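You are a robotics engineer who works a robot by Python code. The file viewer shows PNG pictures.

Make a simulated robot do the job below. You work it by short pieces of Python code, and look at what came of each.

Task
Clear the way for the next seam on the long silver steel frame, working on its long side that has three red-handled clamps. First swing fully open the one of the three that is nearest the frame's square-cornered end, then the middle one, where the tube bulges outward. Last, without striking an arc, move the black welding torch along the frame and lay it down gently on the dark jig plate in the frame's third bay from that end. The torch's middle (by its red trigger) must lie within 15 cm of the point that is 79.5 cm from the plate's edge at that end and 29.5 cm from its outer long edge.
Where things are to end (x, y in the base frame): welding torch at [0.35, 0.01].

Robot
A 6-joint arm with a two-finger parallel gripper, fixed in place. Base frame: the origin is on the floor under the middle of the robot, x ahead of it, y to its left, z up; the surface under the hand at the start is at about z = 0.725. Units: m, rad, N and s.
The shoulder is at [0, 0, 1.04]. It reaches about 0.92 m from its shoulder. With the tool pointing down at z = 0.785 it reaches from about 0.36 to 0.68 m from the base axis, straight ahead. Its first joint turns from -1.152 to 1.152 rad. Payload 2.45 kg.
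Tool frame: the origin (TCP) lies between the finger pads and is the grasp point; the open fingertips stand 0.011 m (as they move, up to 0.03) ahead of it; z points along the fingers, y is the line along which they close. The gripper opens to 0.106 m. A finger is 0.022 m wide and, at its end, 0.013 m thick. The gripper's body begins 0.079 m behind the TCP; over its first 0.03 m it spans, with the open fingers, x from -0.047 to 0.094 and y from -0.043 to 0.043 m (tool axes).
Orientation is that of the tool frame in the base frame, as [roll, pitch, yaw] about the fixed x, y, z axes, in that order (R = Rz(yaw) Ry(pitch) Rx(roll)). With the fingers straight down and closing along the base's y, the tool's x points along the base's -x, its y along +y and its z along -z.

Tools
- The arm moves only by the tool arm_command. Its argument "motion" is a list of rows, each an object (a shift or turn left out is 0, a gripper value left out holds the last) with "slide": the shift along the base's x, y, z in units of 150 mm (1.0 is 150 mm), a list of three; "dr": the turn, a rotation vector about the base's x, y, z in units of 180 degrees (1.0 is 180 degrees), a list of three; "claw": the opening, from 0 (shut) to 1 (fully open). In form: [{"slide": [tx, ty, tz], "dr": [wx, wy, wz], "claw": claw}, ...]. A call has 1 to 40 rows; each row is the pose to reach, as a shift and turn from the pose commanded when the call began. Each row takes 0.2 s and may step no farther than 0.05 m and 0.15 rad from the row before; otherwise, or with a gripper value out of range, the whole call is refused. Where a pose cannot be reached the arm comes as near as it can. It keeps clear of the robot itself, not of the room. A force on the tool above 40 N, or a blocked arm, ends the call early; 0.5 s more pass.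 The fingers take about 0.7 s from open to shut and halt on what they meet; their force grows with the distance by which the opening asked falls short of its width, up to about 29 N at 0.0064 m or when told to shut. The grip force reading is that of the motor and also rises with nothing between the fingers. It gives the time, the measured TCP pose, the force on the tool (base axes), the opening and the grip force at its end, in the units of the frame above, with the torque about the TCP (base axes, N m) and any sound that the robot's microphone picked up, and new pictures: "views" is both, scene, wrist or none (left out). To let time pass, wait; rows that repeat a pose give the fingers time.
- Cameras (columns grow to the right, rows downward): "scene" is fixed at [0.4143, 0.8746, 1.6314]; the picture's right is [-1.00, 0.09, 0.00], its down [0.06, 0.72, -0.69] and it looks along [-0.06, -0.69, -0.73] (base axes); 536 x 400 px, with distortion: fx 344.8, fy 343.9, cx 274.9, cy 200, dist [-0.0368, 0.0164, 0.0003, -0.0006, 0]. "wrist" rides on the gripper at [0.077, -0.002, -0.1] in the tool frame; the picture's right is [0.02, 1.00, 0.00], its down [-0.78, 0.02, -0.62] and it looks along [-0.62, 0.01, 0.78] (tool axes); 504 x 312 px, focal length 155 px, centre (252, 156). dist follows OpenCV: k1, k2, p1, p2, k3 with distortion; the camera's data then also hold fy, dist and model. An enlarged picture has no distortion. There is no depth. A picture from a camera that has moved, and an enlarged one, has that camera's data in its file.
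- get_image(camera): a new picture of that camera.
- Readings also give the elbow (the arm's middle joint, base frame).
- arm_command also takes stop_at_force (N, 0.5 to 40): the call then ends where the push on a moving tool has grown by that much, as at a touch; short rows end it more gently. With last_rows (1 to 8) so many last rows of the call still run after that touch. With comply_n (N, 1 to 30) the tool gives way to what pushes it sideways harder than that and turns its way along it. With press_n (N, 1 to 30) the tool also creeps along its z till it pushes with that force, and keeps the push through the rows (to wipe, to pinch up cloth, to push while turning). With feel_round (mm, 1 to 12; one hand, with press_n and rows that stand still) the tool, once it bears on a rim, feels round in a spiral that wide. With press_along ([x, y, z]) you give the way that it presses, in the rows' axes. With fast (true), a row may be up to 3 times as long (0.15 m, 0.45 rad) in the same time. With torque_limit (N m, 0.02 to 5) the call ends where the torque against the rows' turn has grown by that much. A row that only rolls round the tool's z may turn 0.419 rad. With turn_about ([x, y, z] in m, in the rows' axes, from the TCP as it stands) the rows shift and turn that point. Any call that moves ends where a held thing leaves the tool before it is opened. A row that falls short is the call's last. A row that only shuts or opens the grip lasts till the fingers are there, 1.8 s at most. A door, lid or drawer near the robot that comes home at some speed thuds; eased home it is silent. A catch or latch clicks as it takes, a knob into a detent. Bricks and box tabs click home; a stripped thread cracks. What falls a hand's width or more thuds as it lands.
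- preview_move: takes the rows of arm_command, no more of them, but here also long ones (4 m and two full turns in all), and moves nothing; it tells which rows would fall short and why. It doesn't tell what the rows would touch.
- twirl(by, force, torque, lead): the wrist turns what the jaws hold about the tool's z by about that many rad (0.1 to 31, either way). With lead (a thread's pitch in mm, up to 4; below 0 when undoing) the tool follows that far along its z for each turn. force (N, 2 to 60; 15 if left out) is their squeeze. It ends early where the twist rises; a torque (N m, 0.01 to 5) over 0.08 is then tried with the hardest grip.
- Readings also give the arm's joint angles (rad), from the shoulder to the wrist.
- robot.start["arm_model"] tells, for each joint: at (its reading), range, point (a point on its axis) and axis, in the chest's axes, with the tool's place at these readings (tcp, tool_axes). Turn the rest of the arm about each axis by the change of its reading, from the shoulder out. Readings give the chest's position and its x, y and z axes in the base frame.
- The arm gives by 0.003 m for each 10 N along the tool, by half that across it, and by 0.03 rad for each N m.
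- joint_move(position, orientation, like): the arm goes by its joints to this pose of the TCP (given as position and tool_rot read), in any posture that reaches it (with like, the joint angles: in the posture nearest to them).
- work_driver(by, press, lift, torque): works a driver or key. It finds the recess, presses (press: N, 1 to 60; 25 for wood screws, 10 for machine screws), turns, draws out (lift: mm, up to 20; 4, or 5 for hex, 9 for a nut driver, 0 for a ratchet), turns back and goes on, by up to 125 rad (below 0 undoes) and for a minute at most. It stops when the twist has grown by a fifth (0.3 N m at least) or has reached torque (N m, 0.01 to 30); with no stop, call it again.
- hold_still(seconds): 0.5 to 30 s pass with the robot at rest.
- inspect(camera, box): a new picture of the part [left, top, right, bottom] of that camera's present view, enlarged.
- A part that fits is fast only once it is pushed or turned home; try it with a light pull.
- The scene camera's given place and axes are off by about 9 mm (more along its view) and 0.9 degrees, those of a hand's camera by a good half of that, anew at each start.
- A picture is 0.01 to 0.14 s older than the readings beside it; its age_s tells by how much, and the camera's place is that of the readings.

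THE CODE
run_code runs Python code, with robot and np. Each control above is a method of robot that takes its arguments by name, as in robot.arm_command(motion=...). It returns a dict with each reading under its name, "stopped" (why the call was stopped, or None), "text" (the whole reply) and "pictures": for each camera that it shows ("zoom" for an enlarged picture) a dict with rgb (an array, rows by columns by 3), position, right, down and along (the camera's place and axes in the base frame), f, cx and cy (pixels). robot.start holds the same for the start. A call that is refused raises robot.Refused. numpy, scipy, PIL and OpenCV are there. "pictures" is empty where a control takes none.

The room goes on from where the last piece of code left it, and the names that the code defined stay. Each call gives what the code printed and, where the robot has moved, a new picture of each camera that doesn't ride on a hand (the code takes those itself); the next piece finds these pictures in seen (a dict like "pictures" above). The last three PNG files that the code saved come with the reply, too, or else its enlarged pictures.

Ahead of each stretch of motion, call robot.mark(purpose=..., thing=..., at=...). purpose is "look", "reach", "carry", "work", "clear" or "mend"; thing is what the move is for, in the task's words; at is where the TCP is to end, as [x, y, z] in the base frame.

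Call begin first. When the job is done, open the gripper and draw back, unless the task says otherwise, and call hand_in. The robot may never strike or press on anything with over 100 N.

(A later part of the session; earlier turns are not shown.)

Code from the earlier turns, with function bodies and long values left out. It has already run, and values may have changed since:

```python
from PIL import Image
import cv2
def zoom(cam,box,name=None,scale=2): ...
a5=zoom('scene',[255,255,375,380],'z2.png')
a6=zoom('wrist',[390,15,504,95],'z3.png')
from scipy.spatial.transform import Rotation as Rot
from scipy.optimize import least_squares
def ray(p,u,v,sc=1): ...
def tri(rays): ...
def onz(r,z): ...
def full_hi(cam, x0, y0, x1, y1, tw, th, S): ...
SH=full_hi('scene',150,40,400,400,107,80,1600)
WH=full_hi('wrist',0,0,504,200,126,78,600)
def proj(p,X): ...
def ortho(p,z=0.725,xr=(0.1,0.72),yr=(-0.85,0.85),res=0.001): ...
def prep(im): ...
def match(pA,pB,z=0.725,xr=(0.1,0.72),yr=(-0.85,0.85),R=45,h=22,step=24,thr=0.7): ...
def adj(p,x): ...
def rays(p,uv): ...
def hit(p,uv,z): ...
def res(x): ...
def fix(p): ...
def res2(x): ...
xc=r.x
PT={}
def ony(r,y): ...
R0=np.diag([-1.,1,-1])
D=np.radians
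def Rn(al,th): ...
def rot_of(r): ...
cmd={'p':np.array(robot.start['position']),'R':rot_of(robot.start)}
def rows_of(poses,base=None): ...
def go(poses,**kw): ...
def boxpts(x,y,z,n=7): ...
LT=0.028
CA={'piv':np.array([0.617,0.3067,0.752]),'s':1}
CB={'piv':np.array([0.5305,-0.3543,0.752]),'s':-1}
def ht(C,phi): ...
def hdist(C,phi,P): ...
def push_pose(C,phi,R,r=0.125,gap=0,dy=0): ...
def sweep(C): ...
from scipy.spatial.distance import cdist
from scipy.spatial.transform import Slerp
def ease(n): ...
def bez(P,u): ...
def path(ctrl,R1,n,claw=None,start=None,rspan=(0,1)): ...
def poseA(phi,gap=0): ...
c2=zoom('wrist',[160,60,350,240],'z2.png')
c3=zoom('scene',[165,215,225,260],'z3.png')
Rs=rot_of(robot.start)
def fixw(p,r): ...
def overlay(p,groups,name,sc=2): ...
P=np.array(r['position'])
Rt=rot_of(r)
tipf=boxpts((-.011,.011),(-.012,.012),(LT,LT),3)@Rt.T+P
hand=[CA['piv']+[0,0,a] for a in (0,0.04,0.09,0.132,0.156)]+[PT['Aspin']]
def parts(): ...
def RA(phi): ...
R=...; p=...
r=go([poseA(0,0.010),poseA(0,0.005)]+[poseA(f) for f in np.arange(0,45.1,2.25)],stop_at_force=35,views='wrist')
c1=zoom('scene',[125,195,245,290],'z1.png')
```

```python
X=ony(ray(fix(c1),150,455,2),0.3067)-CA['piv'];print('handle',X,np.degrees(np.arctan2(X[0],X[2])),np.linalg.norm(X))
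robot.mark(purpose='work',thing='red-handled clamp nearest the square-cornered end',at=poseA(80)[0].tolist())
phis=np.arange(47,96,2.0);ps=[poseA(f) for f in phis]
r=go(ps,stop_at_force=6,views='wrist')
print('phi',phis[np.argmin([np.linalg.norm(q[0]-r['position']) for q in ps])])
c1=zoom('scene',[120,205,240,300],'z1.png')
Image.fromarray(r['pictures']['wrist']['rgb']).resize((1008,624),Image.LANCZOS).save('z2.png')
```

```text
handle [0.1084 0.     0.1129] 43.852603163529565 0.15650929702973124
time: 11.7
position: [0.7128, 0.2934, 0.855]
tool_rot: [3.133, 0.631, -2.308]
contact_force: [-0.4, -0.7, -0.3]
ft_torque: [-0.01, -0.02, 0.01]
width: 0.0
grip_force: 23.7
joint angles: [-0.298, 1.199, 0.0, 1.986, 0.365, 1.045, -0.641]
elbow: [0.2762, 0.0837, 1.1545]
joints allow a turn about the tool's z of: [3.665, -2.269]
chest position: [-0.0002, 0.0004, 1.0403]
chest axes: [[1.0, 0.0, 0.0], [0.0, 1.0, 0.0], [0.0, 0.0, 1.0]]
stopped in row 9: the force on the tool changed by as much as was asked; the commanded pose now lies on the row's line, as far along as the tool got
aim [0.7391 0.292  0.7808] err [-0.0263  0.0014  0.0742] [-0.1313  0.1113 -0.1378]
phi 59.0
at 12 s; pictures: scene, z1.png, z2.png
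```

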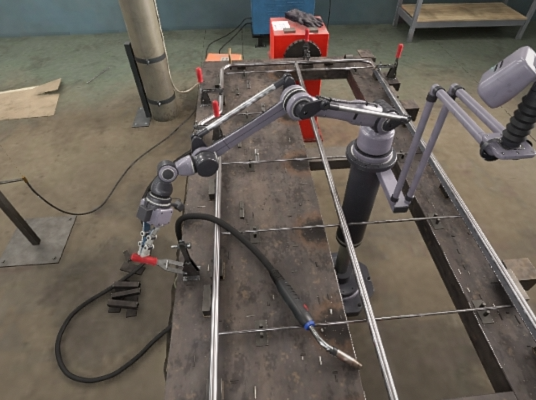

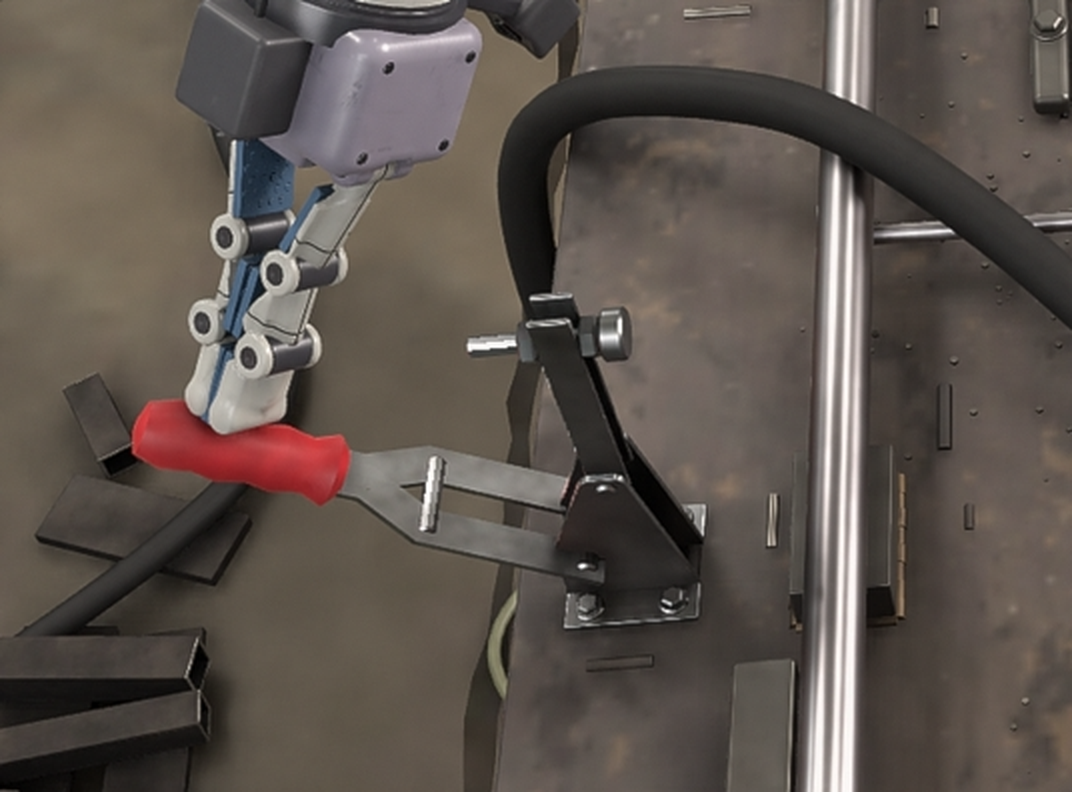

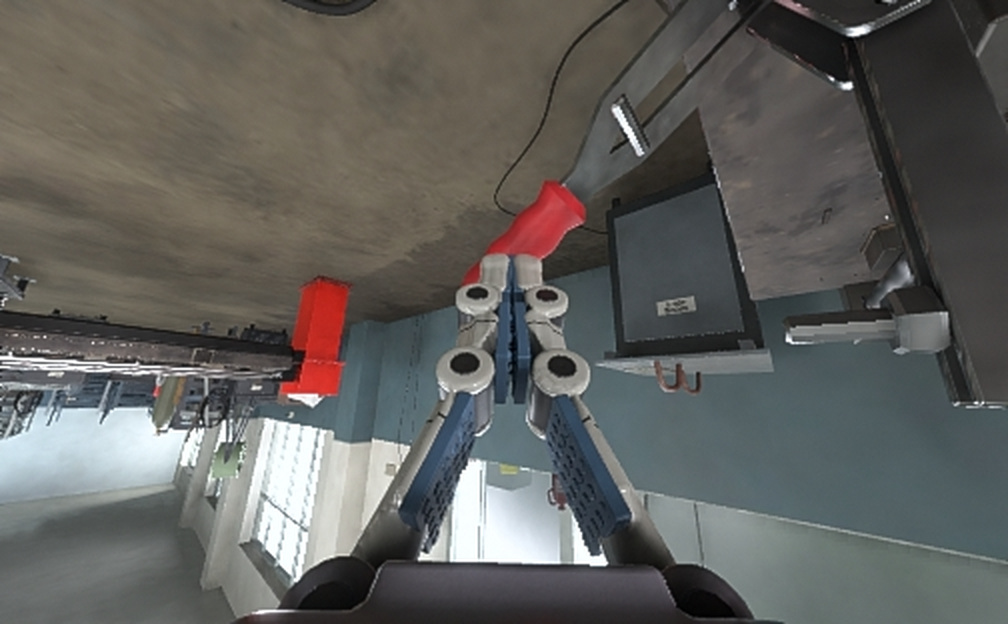

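```python
X=ony(ray(fix(c1),141,432,2),0.3067)-CA['piv'];print('handle',X,np.degrees(np.arctan2(X[0],X[2])),np.linalg.norm(X))
a=ony(ray(fix(c1),468,346,2),0.3067);b=ony(ray(fix(c1),628,333,2),0.3067);print('spindle',a,b,np.degrees(np.arctan2((a-b)[0],(a-b)[2])))
def poseB(phi,gap=0): return push_pose(CB,phi,R0,r=0.132,gap=gap),R0
pB,RB=poseB(0,0.015);print(pB)
ps=path([[0.69,0.22,1.0],[0.57,-0.30,1.02],pB],RB,24,rspan=(0.05,0.95))
sw=sweep(CA)[17:21].reshape(-1,3)
for q in ps:
    allp=np.vstack(list(parts().values()))@q[1].T+q[0]
    print(q[0],round(cdist(allp,sw).min()-0.01,3),round(hdist(CA,59,allp),3),round(hdist(CB,0,allp),3))
print(robot.preview_move(motion=rows_of(ps+[poseB(f) for f in range(0,71,10)]))['text'])
for f in range(0,71,10): print(f,poseB(f)[0])
```

```text
handle [0.1339 0.     0.0816] 58.626911858926654 0.15679984996968768
spindle [0.6365 0.3067 0.8675] [0.5848 0.3067 0.8679] 90.49350220546212
[ 0.5685 -0.3543  0.912 ]
[0.7123 0.2917 0.8582] 0.031 0.003 0.497
[0.7107 0.2862 0.8669] 0.034 0.013 0.491
[0.7078 0.2758 0.8795] 0.038 0.029 0.481
[0.7035 0.2596 0.8942] 0.047 0.05 0.468
[0.6978 0.2377 0.9092] 0.065 0.074 0.451
[0.691  0.2105 0.9236] 0.087 0.102 0.431
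[0.6832 0.1787 0.9368] 0.116 0.134 0.408
[0.6747 0.1432 0.9484] 0.148 0.17 0.384
[0.6655 0.1047 0.9583] 0.183 0.209 0.358
[0.656  0.0638 0.9664] 0.222 0.249 0.329
[0.6462 0.0215 0.9727] 0.263 0.291 0.299
[ 0.6363 -0.0217  0.9772] 0.306 0.334 0.271
[ 0.6265 -0.0651  0.9798] 0.349 0.377 0.244
[ 0.6169 -0.108   0.9806] 0.392 0.419 0.22
[ 0.6077 -0.1497  0.9794] 0.432 0.46 0.196
[ 0.5992 -0.1895  0.9764] 0.471 0.499 0.157
[ 0.5913 -0.2268  0.9715] 0.508 0.535 0.121
[ 0.5844 -0.2607  0.9647] 0.537 0.566 0.088
[ 0.5785 -0.2904  0.9561] 0.563 0.593 0.058
[ 0.574  -0.3152  0.9459] 0.584 0.616 0.034
[ 0.5708 -0.334   0.9346] 0.6 0.63 0.019
[ 0.5691 -0.3463  0.9235] 0.61 0.638 0.016
[ 0.5686 -0.3526  0.9152] 0.615 0.642 0.014
[ 0.5685 -0.3543  0.912 ] 0.616 0.642 0.013
every row is in reach
0 [ 0.5535 -0.3543  0.912 ]
10 [ 0.5301 -0.3543  0.914 ]
20 [ 0.5063 -0.3543  0.9117]
30 [ 0.4831 -0.3543  0.9051]
40 [ 0.4613 -0.3543  0.8942]
50 [ 0.4416 -0.3543  0.8795]
60 [ 0.4249 -0.3543  0.8612]
70 [ 0.4119 -0.3543  0.84  ]
at 12 s; pictures: scene
```

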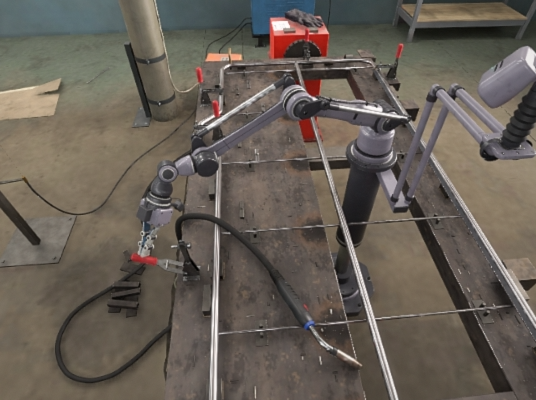

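```python
robot.mark(purpose='reach',thing='middle red-handled clamp',at=pB.tolist())
r=go(ps,views='wrist');rB=r
c1=zoom('scene',[120,205,240,300],'z1.png')
c2=zoom('scene',[175,85,255,145])
c3=zoom('wrist',[140,10,360,200])
P=np.array(r['position']);Rt=rot_of(r)
tipf=boxpts((-.011,.011),(-.012,.012),(LT,LT),3)@Rt.T+P
hand=[CB['piv']+[0,0,a] for a in (0,0.04,0.09,0.132,0.156)]
overlay(fix(c2),[(tipf,(0,255,0)),(hand,(255,255,0))],'z2.png')
overlay(fixw(c3,r),[(tipf,(0,255,0)),(hand,(255,255,0))],'z3.png')
```

```text
time: 16.8
position: [0.5699, -0.3538, 0.9094]
tool_rot: [-3.137, 0.006, -3.134]
contact_force: [-0.2, -0.1, -0.4]
ft_torque: [-0.03, -0.01, 0.04]
width: 0.0
grip_force: 24.0
joint angles: [0.555, 1.136, 0.0, 1.695, -0.002, 1.562, -0.56]
elbow: [0.2416, -0.147, 1.1723]
joints allow a turn about the tool's z of: [3.491, -2.443]
chest position: [-0.0002, 0.0004, 1.0403]
chest axes: [[1.0, 0.0, 0.0], [0.0, 1.0, 0.0], [0.0, 0.0, 1.0]]
aim [ 0.5685 -0.3543  0.912 ] err [ 0.0014  0.0005 -0.0026] [-0.0046 -0.006   0.0076]
at 17 s; pictures: scene, z1.png, z2.png, z3.png
```

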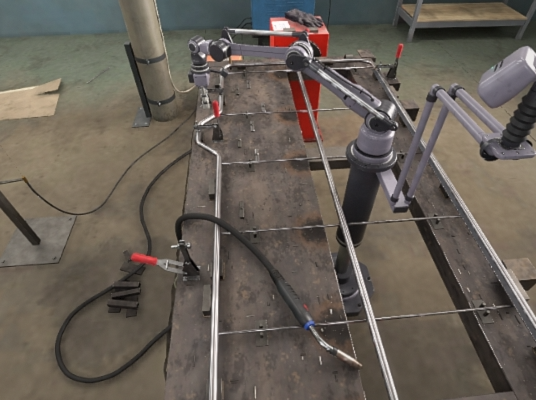

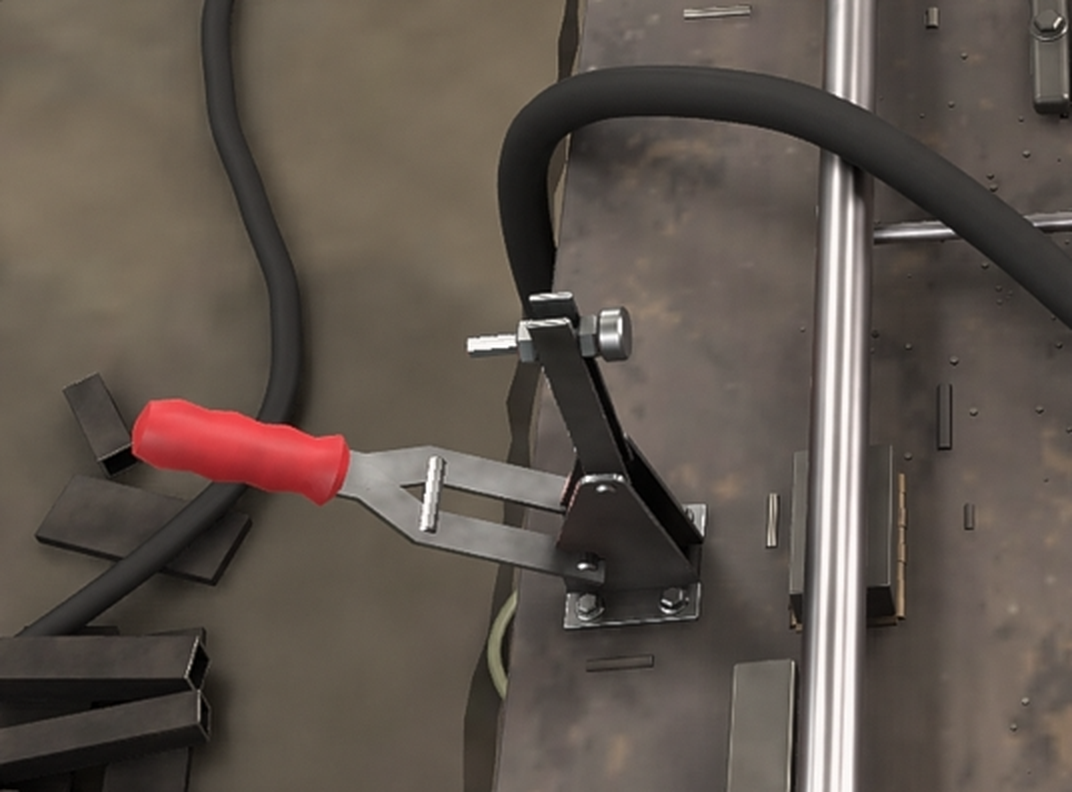

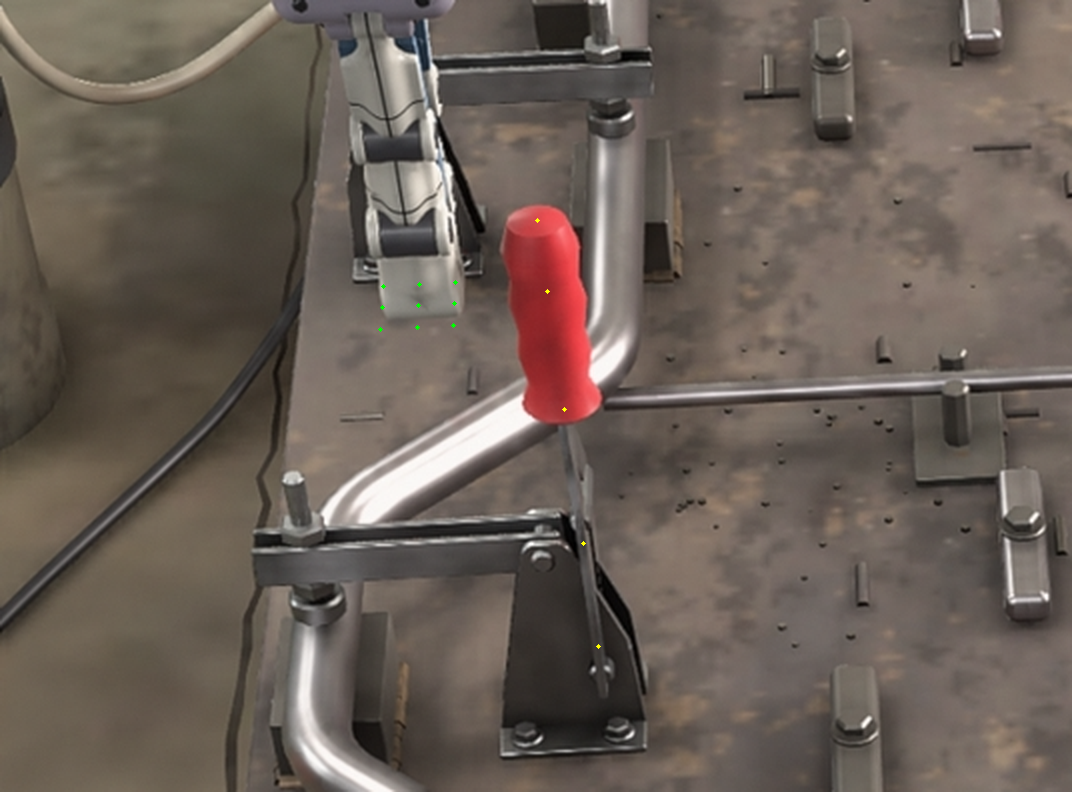

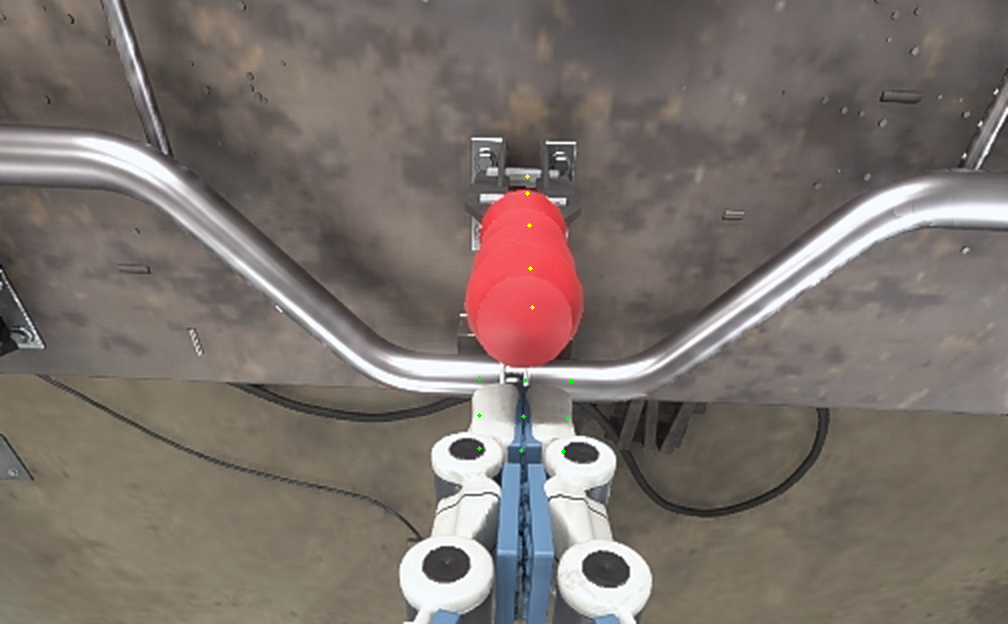

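```python
CB['piv'][1]=-0.355
robot.mark(purpose='work',thing='middle red-handled clamp',at=poseB(60)[0].tolist())
ps1=[poseB(0,0.010),poseB(0,0.005)]+[poseB(f) for f in np.arange(0,45.1,2.25)]
phis=np.arange(47,76,2.0);ps2=[poseB(f) for f in phis]
r=go(ps1,stop_at_force=35)
if not r['stopped']:
    r=go(ps2,stop_at_force=8,views='wrist')
    print('phi',phis[np.argmin([np.linalg.norm(q[0]-r['position']) for q in ps2])])
c1=zoom('scene',[180,90,270,157],'z1.png')
wB=robot.get_image(camera='wrist')['pictures']['wrist']
Image.fromarray(wB['rgb']).resize((1008,624),Image.LANCZOS).save('z2.png')
```

```text
time: 22.1
position: [0.4517, -0.3547, 0.8868]
tool_rot: [-3.135, 0.007, -3.136]
contact_force: [0.9, -0.4, 1.7]
ft_torque: [-0.02, 0.0, 0.03]
width: 0.0
grip_force: 24.0
joint angles: [0.665, 0.798, 0.0, 2.101, 0.0, 1.56, -0.67]
elbow: [0.1768, -0.1377, 1.2574]
joints allow a turn about the tool's z of: [3.665, -2.269]
chest position: [-0.0002, 0.0004, 1.0403]
chest axes: [[1.0, 0.0, 0.0], [0.0, 1.0, 0.0], [0.0, 0.0, 1.0]]
aim [ 0.4511 -0.355   0.8873] err [ 0.0006  0.0003 -0.0005] [-0.0066 -0.007   0.0056]
time: 24.3
position: [0.429, -0.3557, 0.8637]
tool_rot: [-3.135, 0.007, -3.136]
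contact_force: [0.9, -0.1, 0.1]
ft_torque: [0.01, -0.03, 0.04]
width: 0.0
grip_force: 23.7
joint angles: [0.691, 0.791, 0.0, 2.197, 0.0, 1.562, -0.696]
elbow: [0.1719, -0.1413, 1.2621]
joints allow a turn about the tool's z of: [3.665, -2.269]
chest position: [-0.0002, 0.0004, 1.0403]
chest axes: [[1.0, 0.0, 0.0], [0.0, 1.0, 0.0], [0.0, 0.0, 1.0]]
stopped in row 8: the force on the tool changed by as much as was asked; the commanded pose now lies on the row's line, as far along as the tool got
aim [ 0.4068 -0.355   0.8285] err [ 0.0222 -0.0007  0.0352] [-0.0066 -0.007   0.0056]
phi 59.0
at 24 s; pictures: scene, z1.png, z2.png
```

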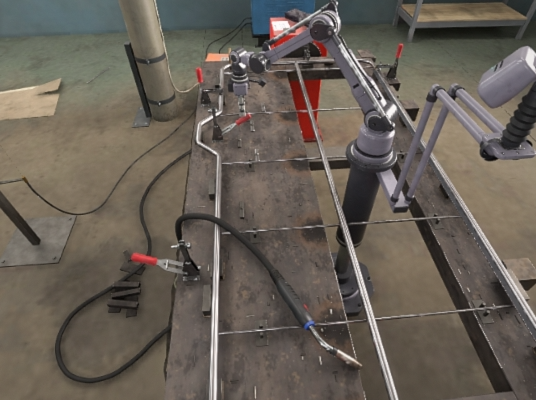

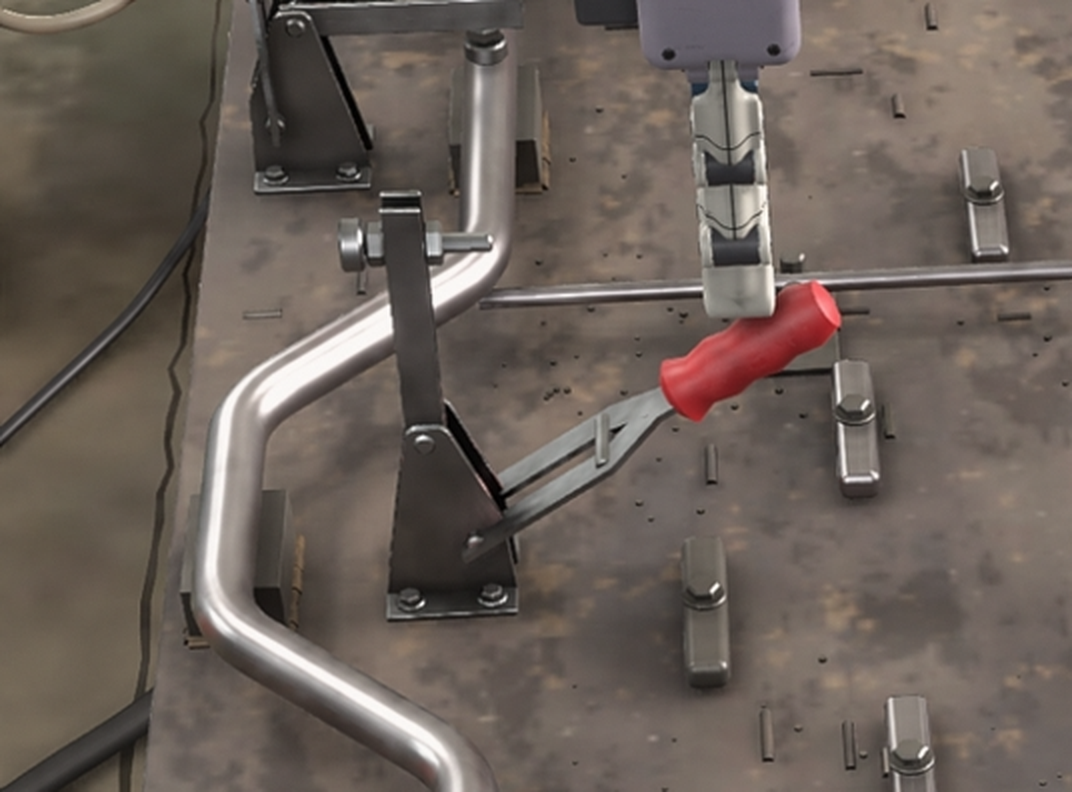

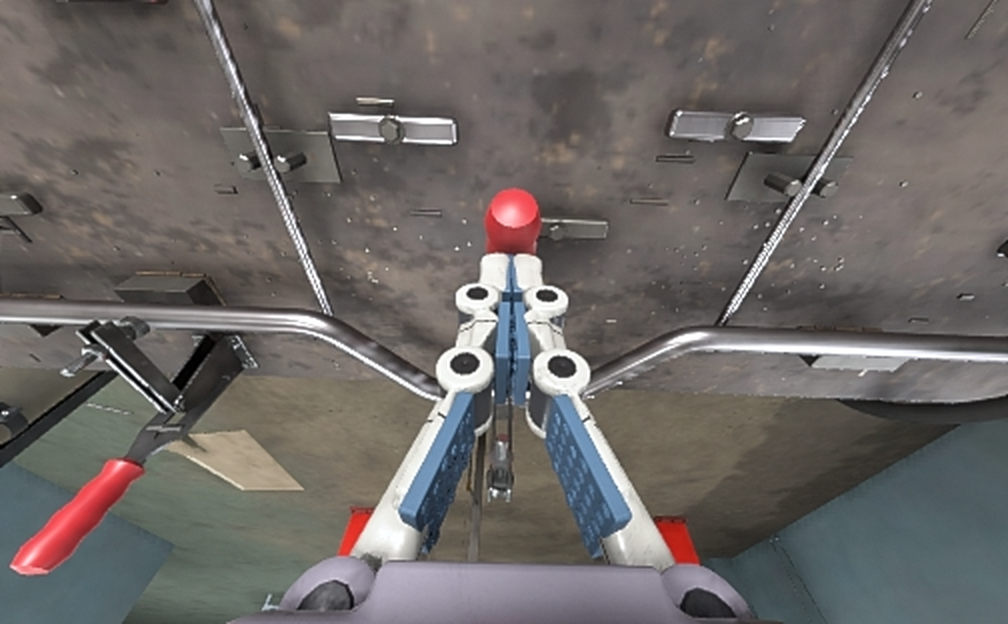

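```python
X=ony(ray(fix(c1),826,304,2),-0.3543)-CB['piv'];print('handle B',np.degrees(np.arctan2(-X[0],X[2])),np.linalg.norm(X))
t1=zoom('scene',[262,268,330,335],'z1.png')
for k,v in {'trig rear':[(a5,467,312),(a6,835,172)],'neck top':[(a5,322,150),(a6,499,385)],'relief rear top':[(a5,270,88),(a6,291,445)],'relief centre':[(a5,315,168),(a6,475,400)],'rear centre':[(a5,266,100),(a6,270,460)]}.items():
    print(k,*tri([ray(fix(p),u,vv,2) for p,u,vv in v]))
SHf=fix(SH);WHf=fix(WH)
for k,(u,v) in {'rod1':((332,1381),(1663,505)),'rod2':((341,911),(1284,480)),'rod3':((348,587),(861,478))}.items(): print(k,*tri([ray(SHf,*u),ray(WHf,*v)]))
for k,uv,z in [('collar',(500,441),0.77),('screw2',(484,361),0.783),('tip',(836,718),0.76),('tip',(836,718),0.735),('ring',(652,604),0.77)]: print(k,onz(ray(fix(a5),*uv,2),z))
o=ortho(SHf,0.755,(0.1,0.72),(-0.25,0.7),0.0007)
for x in np.arange(0.1,0.72,0.05):
    for y in np.arange(-0.25,0.7,0.05): cv2.circle(o,(int((y+0.25)/0.0007),int((x-0.1)/0.0007)),2,(0,255,0),-1)
Image.fromarray(o).save('z2.png')
```

```text
handle B 57.91318880170056 0.1566021891597022
trig rear [0.2869 0.4465 0.7437] [np.float64(0.0011552005831664868), np.float64(0.001155200583166515)]
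neck top [0.3424 0.3712 0.7621] [np.float64(0.002216054623622447), np.float64(0.0022160546236224526)]
relief rear top [0.3624 0.3292 0.7502] [np.float64(0.002302950562592641), np.float64(0.0023029505625928046)]
relief centre [0.3467 0.3754 0.7539] [np.float64(0.0014524172029094225), np.float64(0.0014524172029094936)]
rear centre [0.3662 0.3313 0.7437] [np.float64(0.000605056217107605), np.float64(0.0006050562171076112)]
rod1 [0.5232 0.5052 0.7443] [np.float64(0.002111199610846307), np.float64(0.0021111996108463434)]
rod2 [0.5168 0.1796 0.7458] [np.float64(0.0034809928292375857), np.float64(0.0034809928292373104)]
rod3 [ 0.5206 -0.1658  0.7468] [np.float64(0.002301700911317685), np.float64(0.002301700911317652)]
collar [0.2869 0.5161 0.77  ]
screw2 [0.2898 0.4874 0.783 ]
tip [0.1757 0.6304 0.76  ]
tip [0.1689 0.6235 0.735 ]
ring [0.2385 0.5857 0.77  ]
at 24 s; pictures: z1.png, z2.png
```

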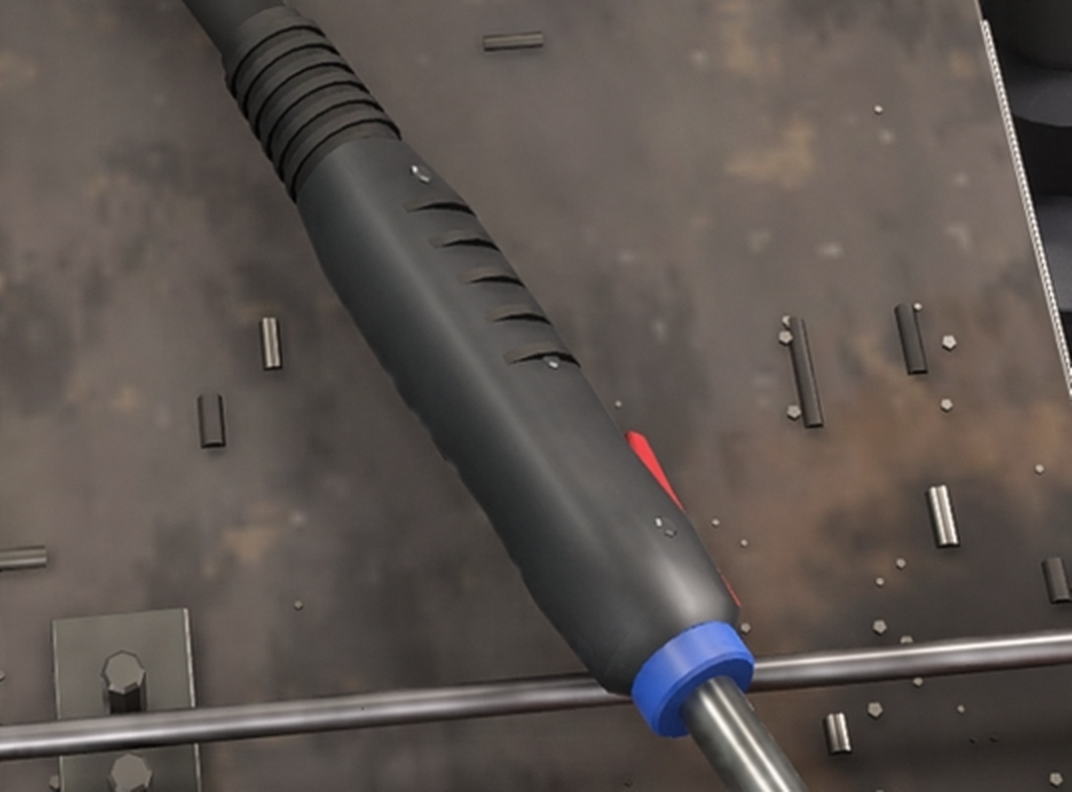

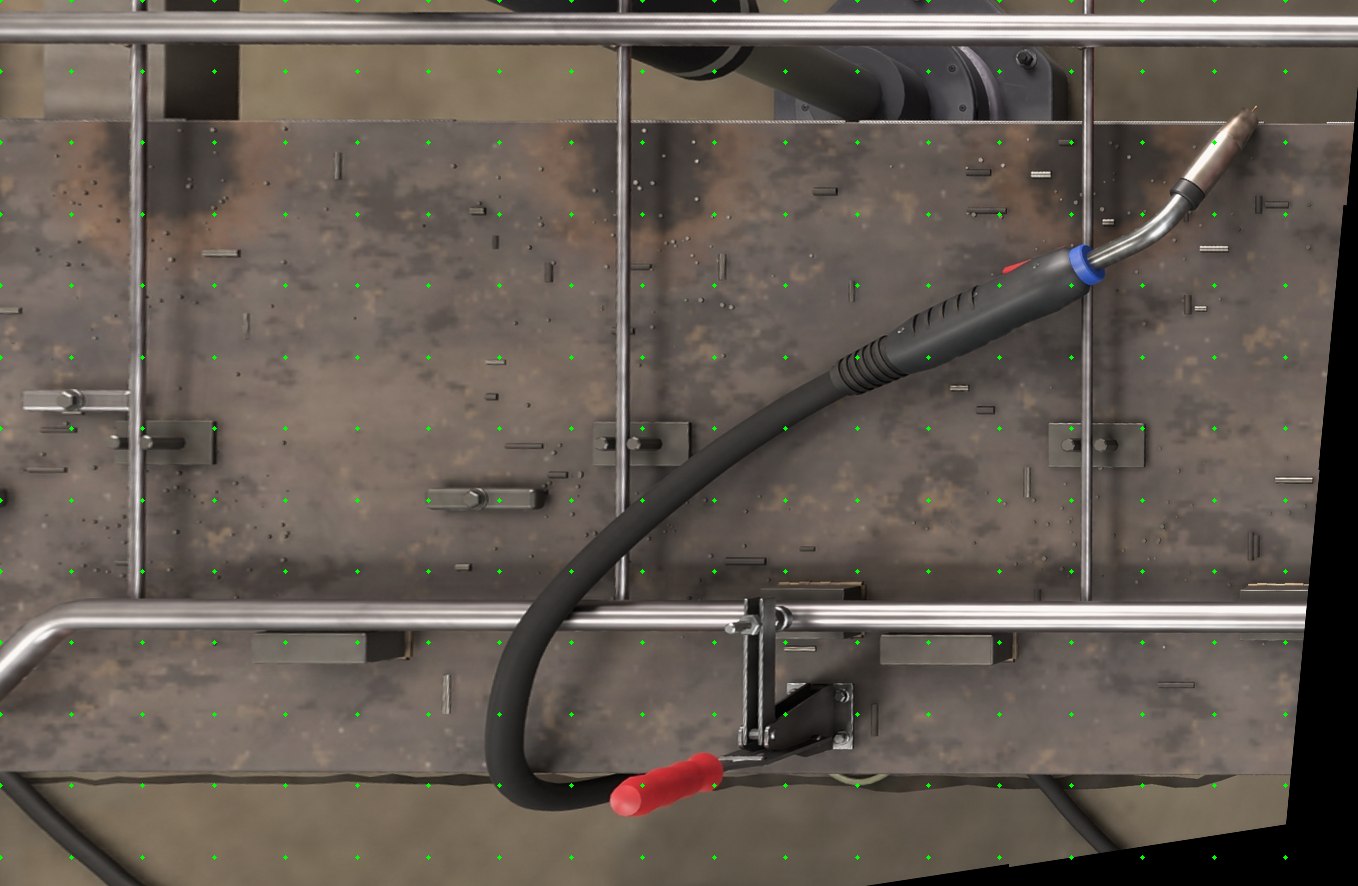

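```python
rear=np.array([0.366,0.331,0.741]);ax=np.array([-0.079,0.185,0.027]);ax/=np.linalg.norm(ax)
def Rtorch(ax,roll):
    lat=np.cross([0,0,1],ax);lat/=np.linalg.norm(lat);up=np.cross(ax,lat)
    z=-(up*np.cos(D(roll))+lat*np.sin(D(roll)));return np.c_[ax,np.cross(z,ax),z]
RG=Rtorch(ax,20);G=rear+ax*0.104
pre=G-RG[:,2]*0.085;print(RG,G,pre)
ps=path([[0.43,-0.33,0.97],pre-RG[:,2]*0.12+[0.03,-0.08,0],pre],RG,27,claw=lambda s:float(np.clip((s-0.15)*1.4,0,0.66)),rspan=(0.05,0.92))
pv=robot.preview_move(motion=rows_of(ps+[(G-RG[:,2]*0.017,RG)]))['text'];print(pv)
print([round(float(hdist(CB,59,np.vstack(list(parts().values()))@q[1].T+q[0])),3) for q in ps[:8]])
if 'every row is in reach' in pv:
    robot.mark(purpose='reach',thing='black welding torch',at=(G-RG[:,2]*0.017).tolist())
    r=go(ps,views='wrist');rP=r
    WP=full_hi('wrist',130,0,380,200,126,78,600)
    Image.fromarray(WP['rgb']).save('z1.png')
    c2=zoom('scene',[235,180,395,380],'z2.png')
```

```text
[[-0.3892  0.8821  0.2654]
 [ 0.9115  0.3272  0.2493]
 [ 0.133   0.339  -0.9313]] [0.3255 0.4258 0.7548] [0.303  0.4046 0.834 ]
every row is in reach
[0.004, 0.011, 0.02, 0.033, 0.053, 0.079, 0.108, 0.14]
time: 30.2
position: [0.3028, 0.4056, 0.8347]
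tool_rot: [2.793, -0.14, 1.973]
contact_force: [-0.4, -0.2, 0.1]
ft_torque: [-0.02, 0.03, -0.01]
width: 0.07
grip_force: 0.1
joint angles: [-0.962, 0.616, 0.0, 2.618, -0.077, 1.203, 2.169]
elbow: [0.1021, 0.148, 1.2942]
joints allow a turn about the tool's z of: [0.698, -5.061]
chest position: [-0.0002, 0.0004, 1.0403]
chest axes: [[1.0, 0.0, 0.0], [0.0, 1.0, 0.0], [0.0, 0.0, 1.0]]
aim [0.303  0.4046 0.834 ] err [-0.0002  0.001   0.0007] [ 0.0059  0.003  -0.0013]
at 30 s; pictures: scene, z1.png, z2.png
```

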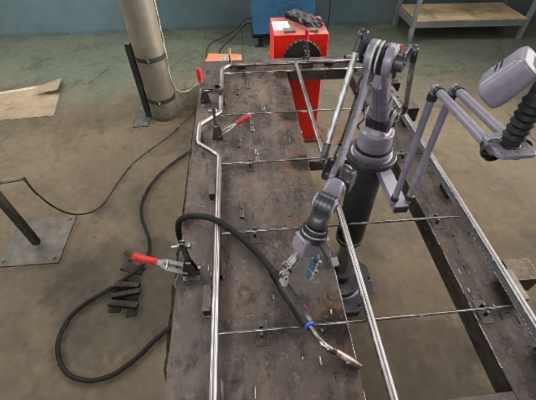

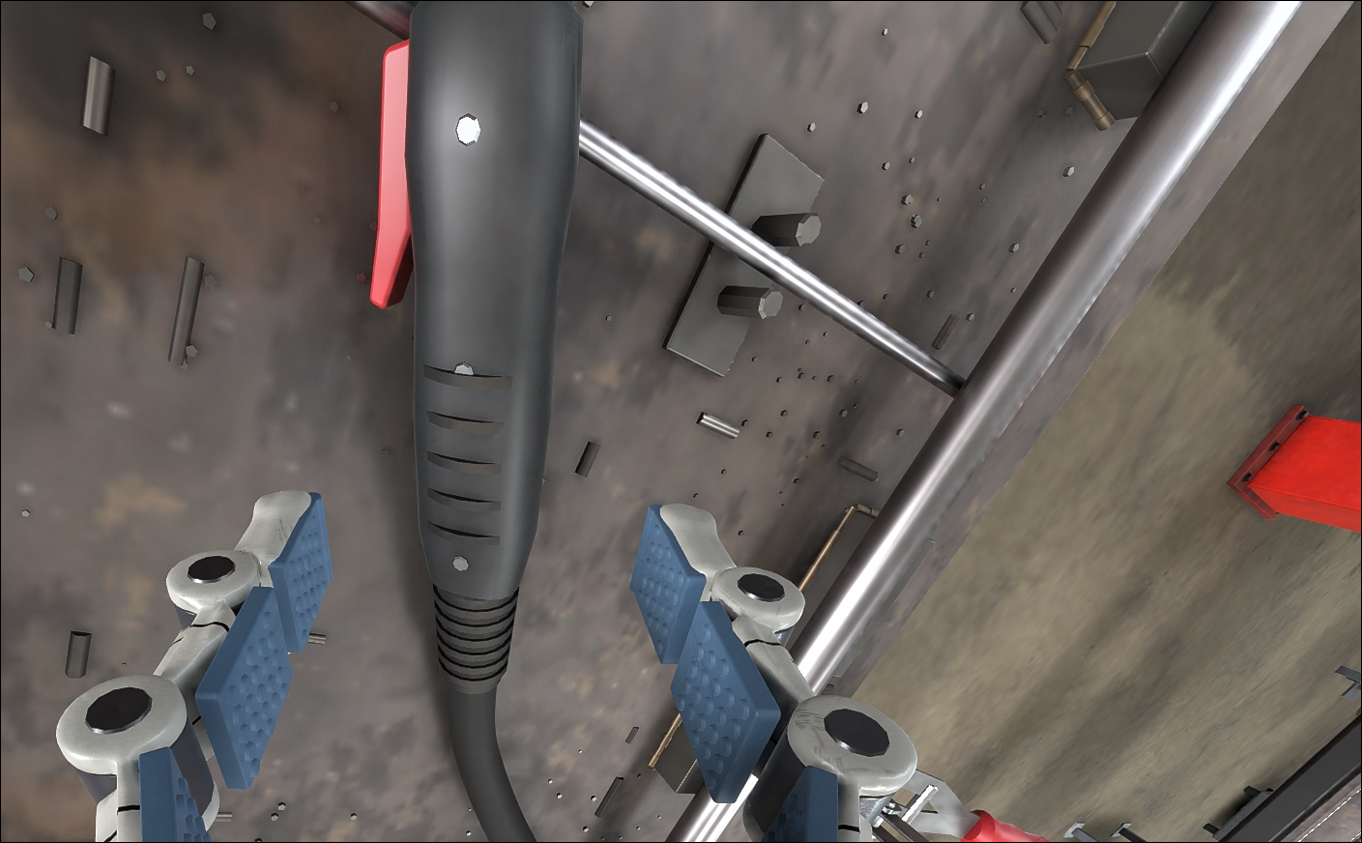

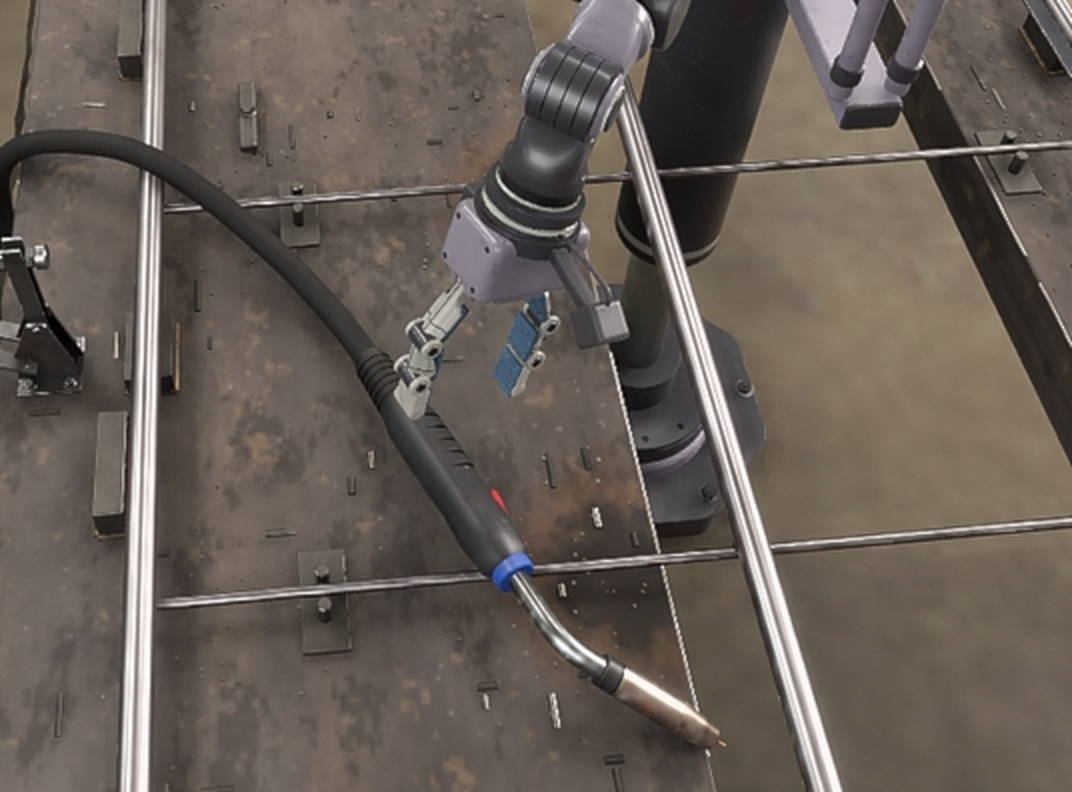

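```python
WPf=fixw(WP,rP);t1f=fix(t1)
TP={}
for k,(u,v) in {'screw1':((420,173),(460,564)),'screw2':((553,362),(464,371)),'screw3':((665,526),(468,129)),'trig':((632,433),(374,300)),'stubA':((271,343),(718,425)),'stubB':((944,516),(98,96)),'pin1':((124,669),(769,303)),'pin2':((130,772),(808,229)),'dot':((785,337),(191,351))}.items():
    TP[k],e=tri([ray(t1f,*u,2),ray(WPf,*v)]);print(k,TP[k],np.round(e,4),'in grasp frame',RG.T@(TP[k]-G))
a=TP['screw3']-TP['screw1'];print(a/np.linalg.norm(a))
# silhouette tangents in the section plane at a few stations
def sect(p,pts,s,sc=1):
    o,d1=ray(p,*pts[0],sc);_,d2=ray(p,*pts[1],sc);n=np.cross(d1,d2);n=RG.T@n;o=RG.T@(o-G)
    k=np.linalg.norm(n[1:]);return n[1:]/k,(n@o-n[0]*s)/k
Ls=[sect(WPf,[(414,380),(418,500)],0),sect(WPf,[(551,380),(541,500)],0),sect(t1f,[(345,305),(428,425)],0,2),sect(t1f,[(498,248),(578,362)],0,2),sect(fix(a6),[(655,289),(830,236)],0,2),sect(fix(a6),[(670,408),(880,346)],0,2)]
for L in Ls: print(L)
def er(x):
    c=x[:2];u=np.array([np.cos(x[4]),np.sin(x[4])]);v=np.array([-u[1],u[0]])
    return [abs(n@c-d)-np.hypot(x[2]*(n@u),x[3]*(n@v)) for n,d in Ls]+[(x[4]+0.26)*0.002]
f=least_squares(er,[0,0,0.02,0.017,-0.26]);print(f.x,f.fun)
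```

```text
screw1 [0.3311 0.3873 0.7632] [0.002 0.002] in grasp frame [-0.0362 -0.0048 -0.0159]
screw2 [0.3068 0.4435 0.7739] [0.0015 0.0015] in grasp frame [ 0.026  -0.0042 -0.0183]
screw3 [0.2879 0.4879 0.781 ] [0.0017 0.0017] in grasp frame [ 0.0747 -0.0039 -0.0189]
trig [0.2867 0.4508 0.7485] [0.0027 0.0027] in grasp frame [ 0.037  -0.0283  0.0018]
stubA [0.3706 0.4512 0.8011] [0.0058 0.0058] in grasp frame [ 0.0118  0.0638 -0.0248]
stubB [0.2166 0.4695 0.7341] [0.0006 0.0006] in grasp frame [ 0.0795 -0.0888  0.0013]
pin1 [0.4096 0.4972 0.7513] [0.0022 0.0022] in grasp frame [0.0319 0.0964 0.0434]
pin2 [0.4099 0.5202 0.7515] [0.002 0.002] in grasp frame [0.0528 0.1042 0.049 ]
dot [0.2448 0.4217 0.734 ] [0.0015 0.0015] in grasp frame [ 0.0249 -0.0796 -0.003 ]
[-0.3892  0.907   0.1608]
(array([-0.9955, -0.0946]), np.float64(0.019397177198834607))
(array([-0.9926,  0.1216]), np.float64(-0.02027782622180398))
(array([0.8024, 0.5967]), np.float64(0.018057603474792502))
(array([0.7833, 0.6216]), np.float64(-0.019115632733908445))
(array([ 0.9992, -0.0393]), np.float64(-0.015335797439673046))
(array([ 0.9928, -0.12  ]), np.float64(0.020270862328722786))
[ 0.0014 -0.003   0.0185  0.0187 -0.2765] [ 0.002  -0.      0.0001 -0.0003 -0.0017 -0.     -0.    ]
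at 30 s; pictures: none, as the robot has not moved
```

```python
M1=match(SHf,WPf,R=14,h=14,step=10,thr=0.75,xr=(0.15,0.7),yr=(0.1,0.65))
Hm,inl=cv2.findHomography(np.array([m[2][:2] for m in M1])*1000,np.array([m[3][:2] for m in M1])*1000,cv2.RANSAC,1.0)
M1=[m for m,i in zip(M1,inl.ravel()) if i];print(len(M1),np.mean([m[3]-m[2] for m in M1],0))
M2=match(SHf,fixw(c3,rB),R=14,h=16,step=10,thr=0.7,xr=(0.4,0.7),yr=(-0.6,-0.1))
Hm,inl=cv2.findHomography(np.array([m[2][:2] for m in M2])*1000,np.array([m[3][:2] for m in M2])*1000,cv2.RANSAC,1.0)
M2=[m for m,i in zip(M2,inl.ravel()) if i];print(len(M2),np.mean([m[3]-m[2] for m in M2],0))
def fw(p,r,x):
    Rt=rot_of(r)@Rs.T;return adj(p,np.r_[Rt@x[6:9],Rt@x[9:12]])
def res3(x):
    e=[res2(x[:14])]
    for i,(M,p,rr) in enumerate([(M1,WP,rP),(M2,c3,rB)]):
        dx=x[14+6*i:20+6*i]
        e.append((hit(adj(SH,x[:6]),[m[0] for m in M],x[12])-hit(adj(fw(p,rr,x),dx),[m[1] for m in M],x[12]))[:,:2].ravel()/0.0007)
        e.append(dx/np.r_[[0.001]*3,[0.002]*3])
    return np.concatenate(e)
f=least_squares(res3,np.r_[xc[:14],np.zeros(12)]);print(xc);print(f.x,np.std(f.fun))
xc=f.x
WPf=adj(fixw(WP,rP),xc[14:20]);t1f=fix(t1);SHf=fix(SH)
for k,(u,v) in {'screw1':((420,173),(460,564)),'screw2':((553,362),(464,371)),'screw3':((665,526),(468,129)),'trig':((632,433),(374,300)),'stubB':((944,516),(98,96)),'pin1':((124,669),(769,303)),'dot':((785,337),(191,351))}.items():
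    TP[k],e=tri([ray(t1f,*u,2),ray(WPf,*v)]);print(k,TP[k],np.round(e,4),'in grasp frame',RG.T@(TP[k]-G))
Ls=[sect(WPf,[(414,380),(418,500)],0),sect(WPf,[(551,380),(541,500)],0),sect(t1f,[(345,305),(428,425)],0,2),sect(t1f,[(498,248),(578,362)],0,2),sect(fix(a6),[(655,289),(830,236)],0,2),sect(fix(a6),[(670,408),(880,346)],0,2)]
f=least_squares(er,[0,0,0.02,0.017,-0.26]);print(f.x,f.fun)
```

```text
179 [-0.0017  0.0044  0.    ]
88 [ 0.0023 -0.0002  0.    ]
[-0.0037 -0.0034 -0.0003  0.0079  0.0003 -0.0087  0.0036 -0.0025 -0.0094 -0.0098  0.0057  0.0094  0.7252 -0.0096]
[-0.0056  0.001   0.0028  0.0077 -0.     -0.0065  0.0036 -0.0024 -0.0078 -0.0098  0.0056  0.0115  0.7248 -0.0082  0.0007 -0.0011 -0.     -0.0005
  0.0021 -0.0001 -0.0005 -0.0006 -0.0013  0.0017  0.0015 -0.0011] 0.4955283102425925
screw1 [0.3308 0.3874 0.7635] [0.0001 0.0001] in grasp frame [-0.0359 -0.005  -0.0162]
screw2 [0.3067 0.4432 0.7718] [0.0004 0.0004] in grasp frame [ 0.0255 -0.0051 -0.0164]
screw3 [0.2876 0.4882 0.7781] [0.0001 0.0001] in grasp frame [ 0.0748 -0.0051 -0.0161]
trig [0.2863 0.4502 0.7445] [0.001 0.001] in grasp frame [ 0.0361 -0.0301  0.0053]
stubB [0.2144 0.4687 0.727 ] [0.0001 0.0001] in grasp frame [ 0.0787 -0.0934  0.0071]
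pin1 [0.41   0.4978 0.7501] [0.0002 0.0002] in grasp frame [0.0321 0.0965 0.0448]
dot [0.2434 0.4192 0.7256] [0.0001 0.0001] in grasp frame [ 0.0221 -0.0845  0.0037]
[ 0.0013 -0.0025  0.0187  0.0188 -0.2668] [ 0.0019  0.0002  0.0001 -0.0003 -0.0016 -0.0002 -0.    ]
at 30 s; pictures: none, as the robot has not moved
```

```python
RG2=Rtorch(ax,25);G2=G+ax*0.008+RG@[0,0.0003,-0.0005]
pg=G2-RG2[:,2]*0.0183
robot.mark(purpose='reach',thing='black welding torch',at=pg.tolist())
ps=path([pg-RG2[:,2]*0.03,pg],RG2,9,claw=lambda s:0.66-0.09*min(1,s*2))
r=go(ps+[(pg,RG2,0.0)],views='wrist');rG=r
c2=zoom('scene',[255,245,375,375],'z2.png')
c3=zoom('wrist',[120,0,384,220],'z1.png')
```

```text
time: 33.3
position: [0.3159, 0.4279, 0.7745]
tool_rot: [2.704, -0.134, 1.978]
contact_force: [-0.7, -1.1, 0.1]
ft_torque: [-0.02, -0.04, 0.06]
width: 0.0397
grip_force: 29.0
joint angles: [-0.991, 0.848, 0.0, 2.78, -0.147, 1.136, 2.217]
elbow: [0.1295, 0.1966, 1.2455]
joints allow a turn about the tool's z of: [0.698, -5.236]
chest position: [-0.0002, 0.0004, 1.0403]
chest axes: [[1.0, 0.0, 0.0], [0.0, 1.0, 0.0], [0.0, 0.0, 1.0]]
aim [0.3163 0.428  0.7729] err [-0.0004 -0.0001  0.0016] [ 0.001  -0.0009  0.0034]
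at 33 s; pictures: scene, z2.png, z1.png
```

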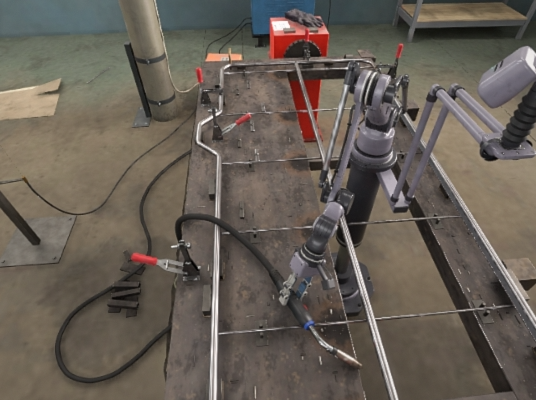

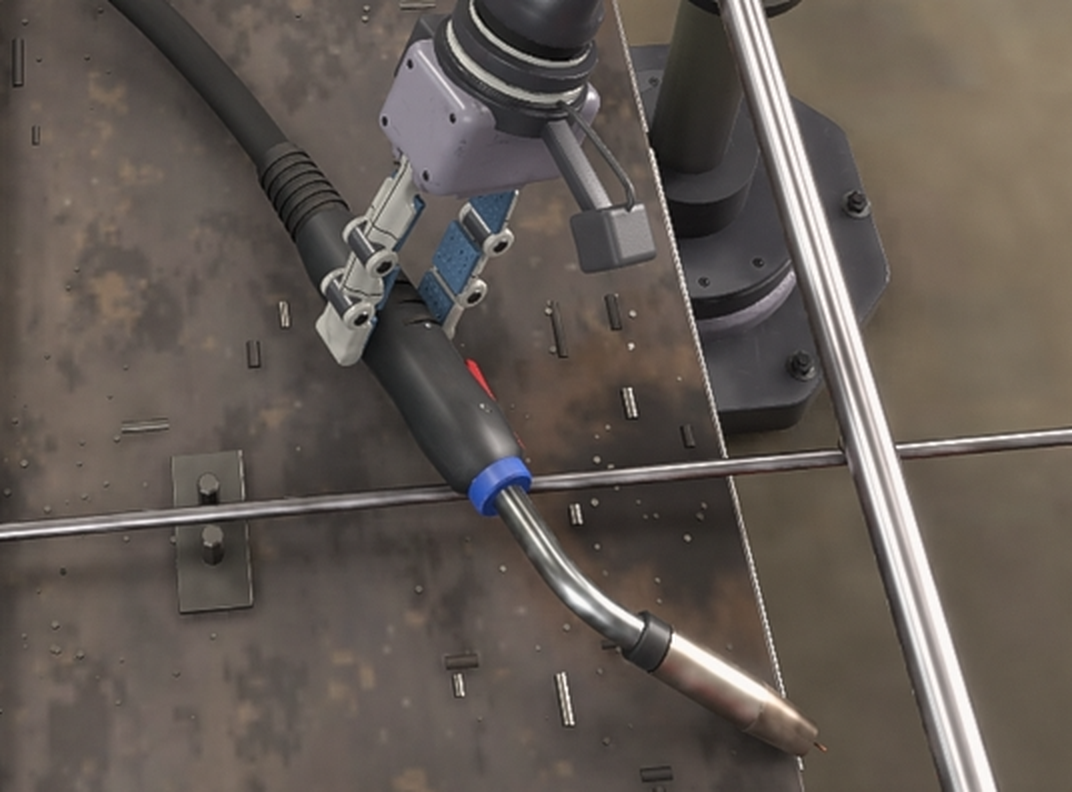

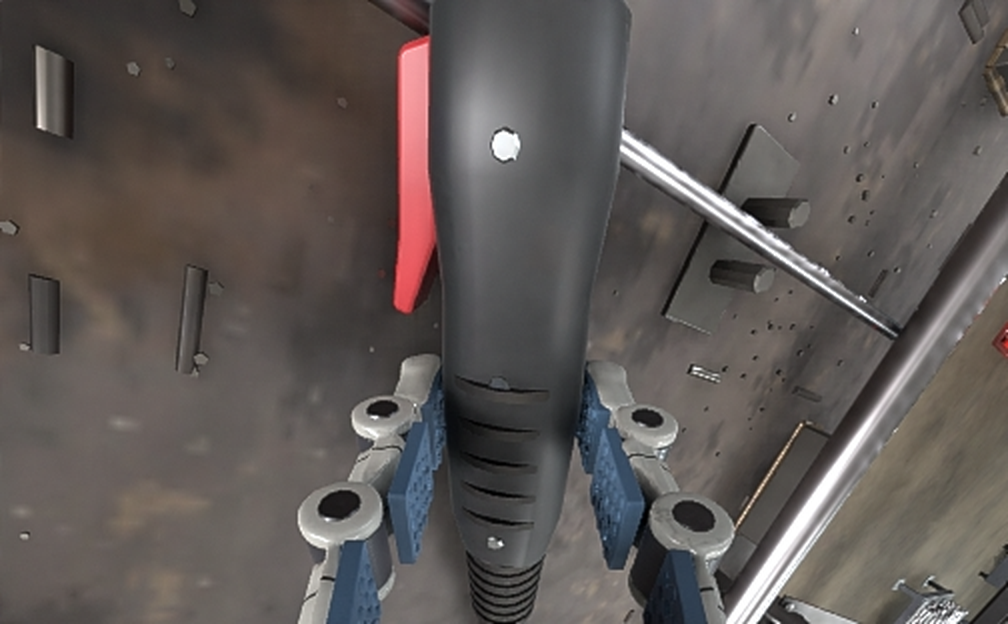

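```python
g3=c3
def axis(az,el=0): return np.array([np.cos(D(az))*np.cos(D(el)),np.sin(D(az))*np.cos(D(el)),np.sin(D(el))])
robot.mark(purpose='carry',thing='black welding torch',at=[0.365,-0.02,0.762])
pl=np.array([0.328,0.405,0.845])
r=go(path([pg+[0,0,0.05],pl],Rtorch(axis(114,6),14),8),views='wrist');rL=r
c2=zoom('scene',[165,185,385,385],'z2.png')
c3=zoom('wrist',[120,0,384,220],'z1.png')
```

```text
time: 35.5
position: [0.3276, 0.4042, 0.8455]
tool_rot: [2.894, -0.107, 1.999]
contact_force: [1.0, -1.0, -6.4]
ft_torque: [0.0, 0.02, 0.2]
width: 0.0397
grip_force: 28.8
joint angles: [-0.899, 0.632, 0.0, 2.482, -0.021, 1.302, 2.059]
elbow: [0.1164, 0.1429, 1.2926]
joints allow a turn about the tool's z of: [0.873, -5.061]
chest position: [-0.0001, 0.0005, 1.0403]
chest axes: [[1.0, 0.0, -0.0001], [0.0, 1.0, -0.0001], [0.0001, 0.0001, 1.0]]
aim [0.328 0.405 0.845] err [-0.0004 -0.0008  0.0005] [ 0.0034 -0.002   0.009 ]
at 36 s; pictures: scene, z2.png, z1.png
```

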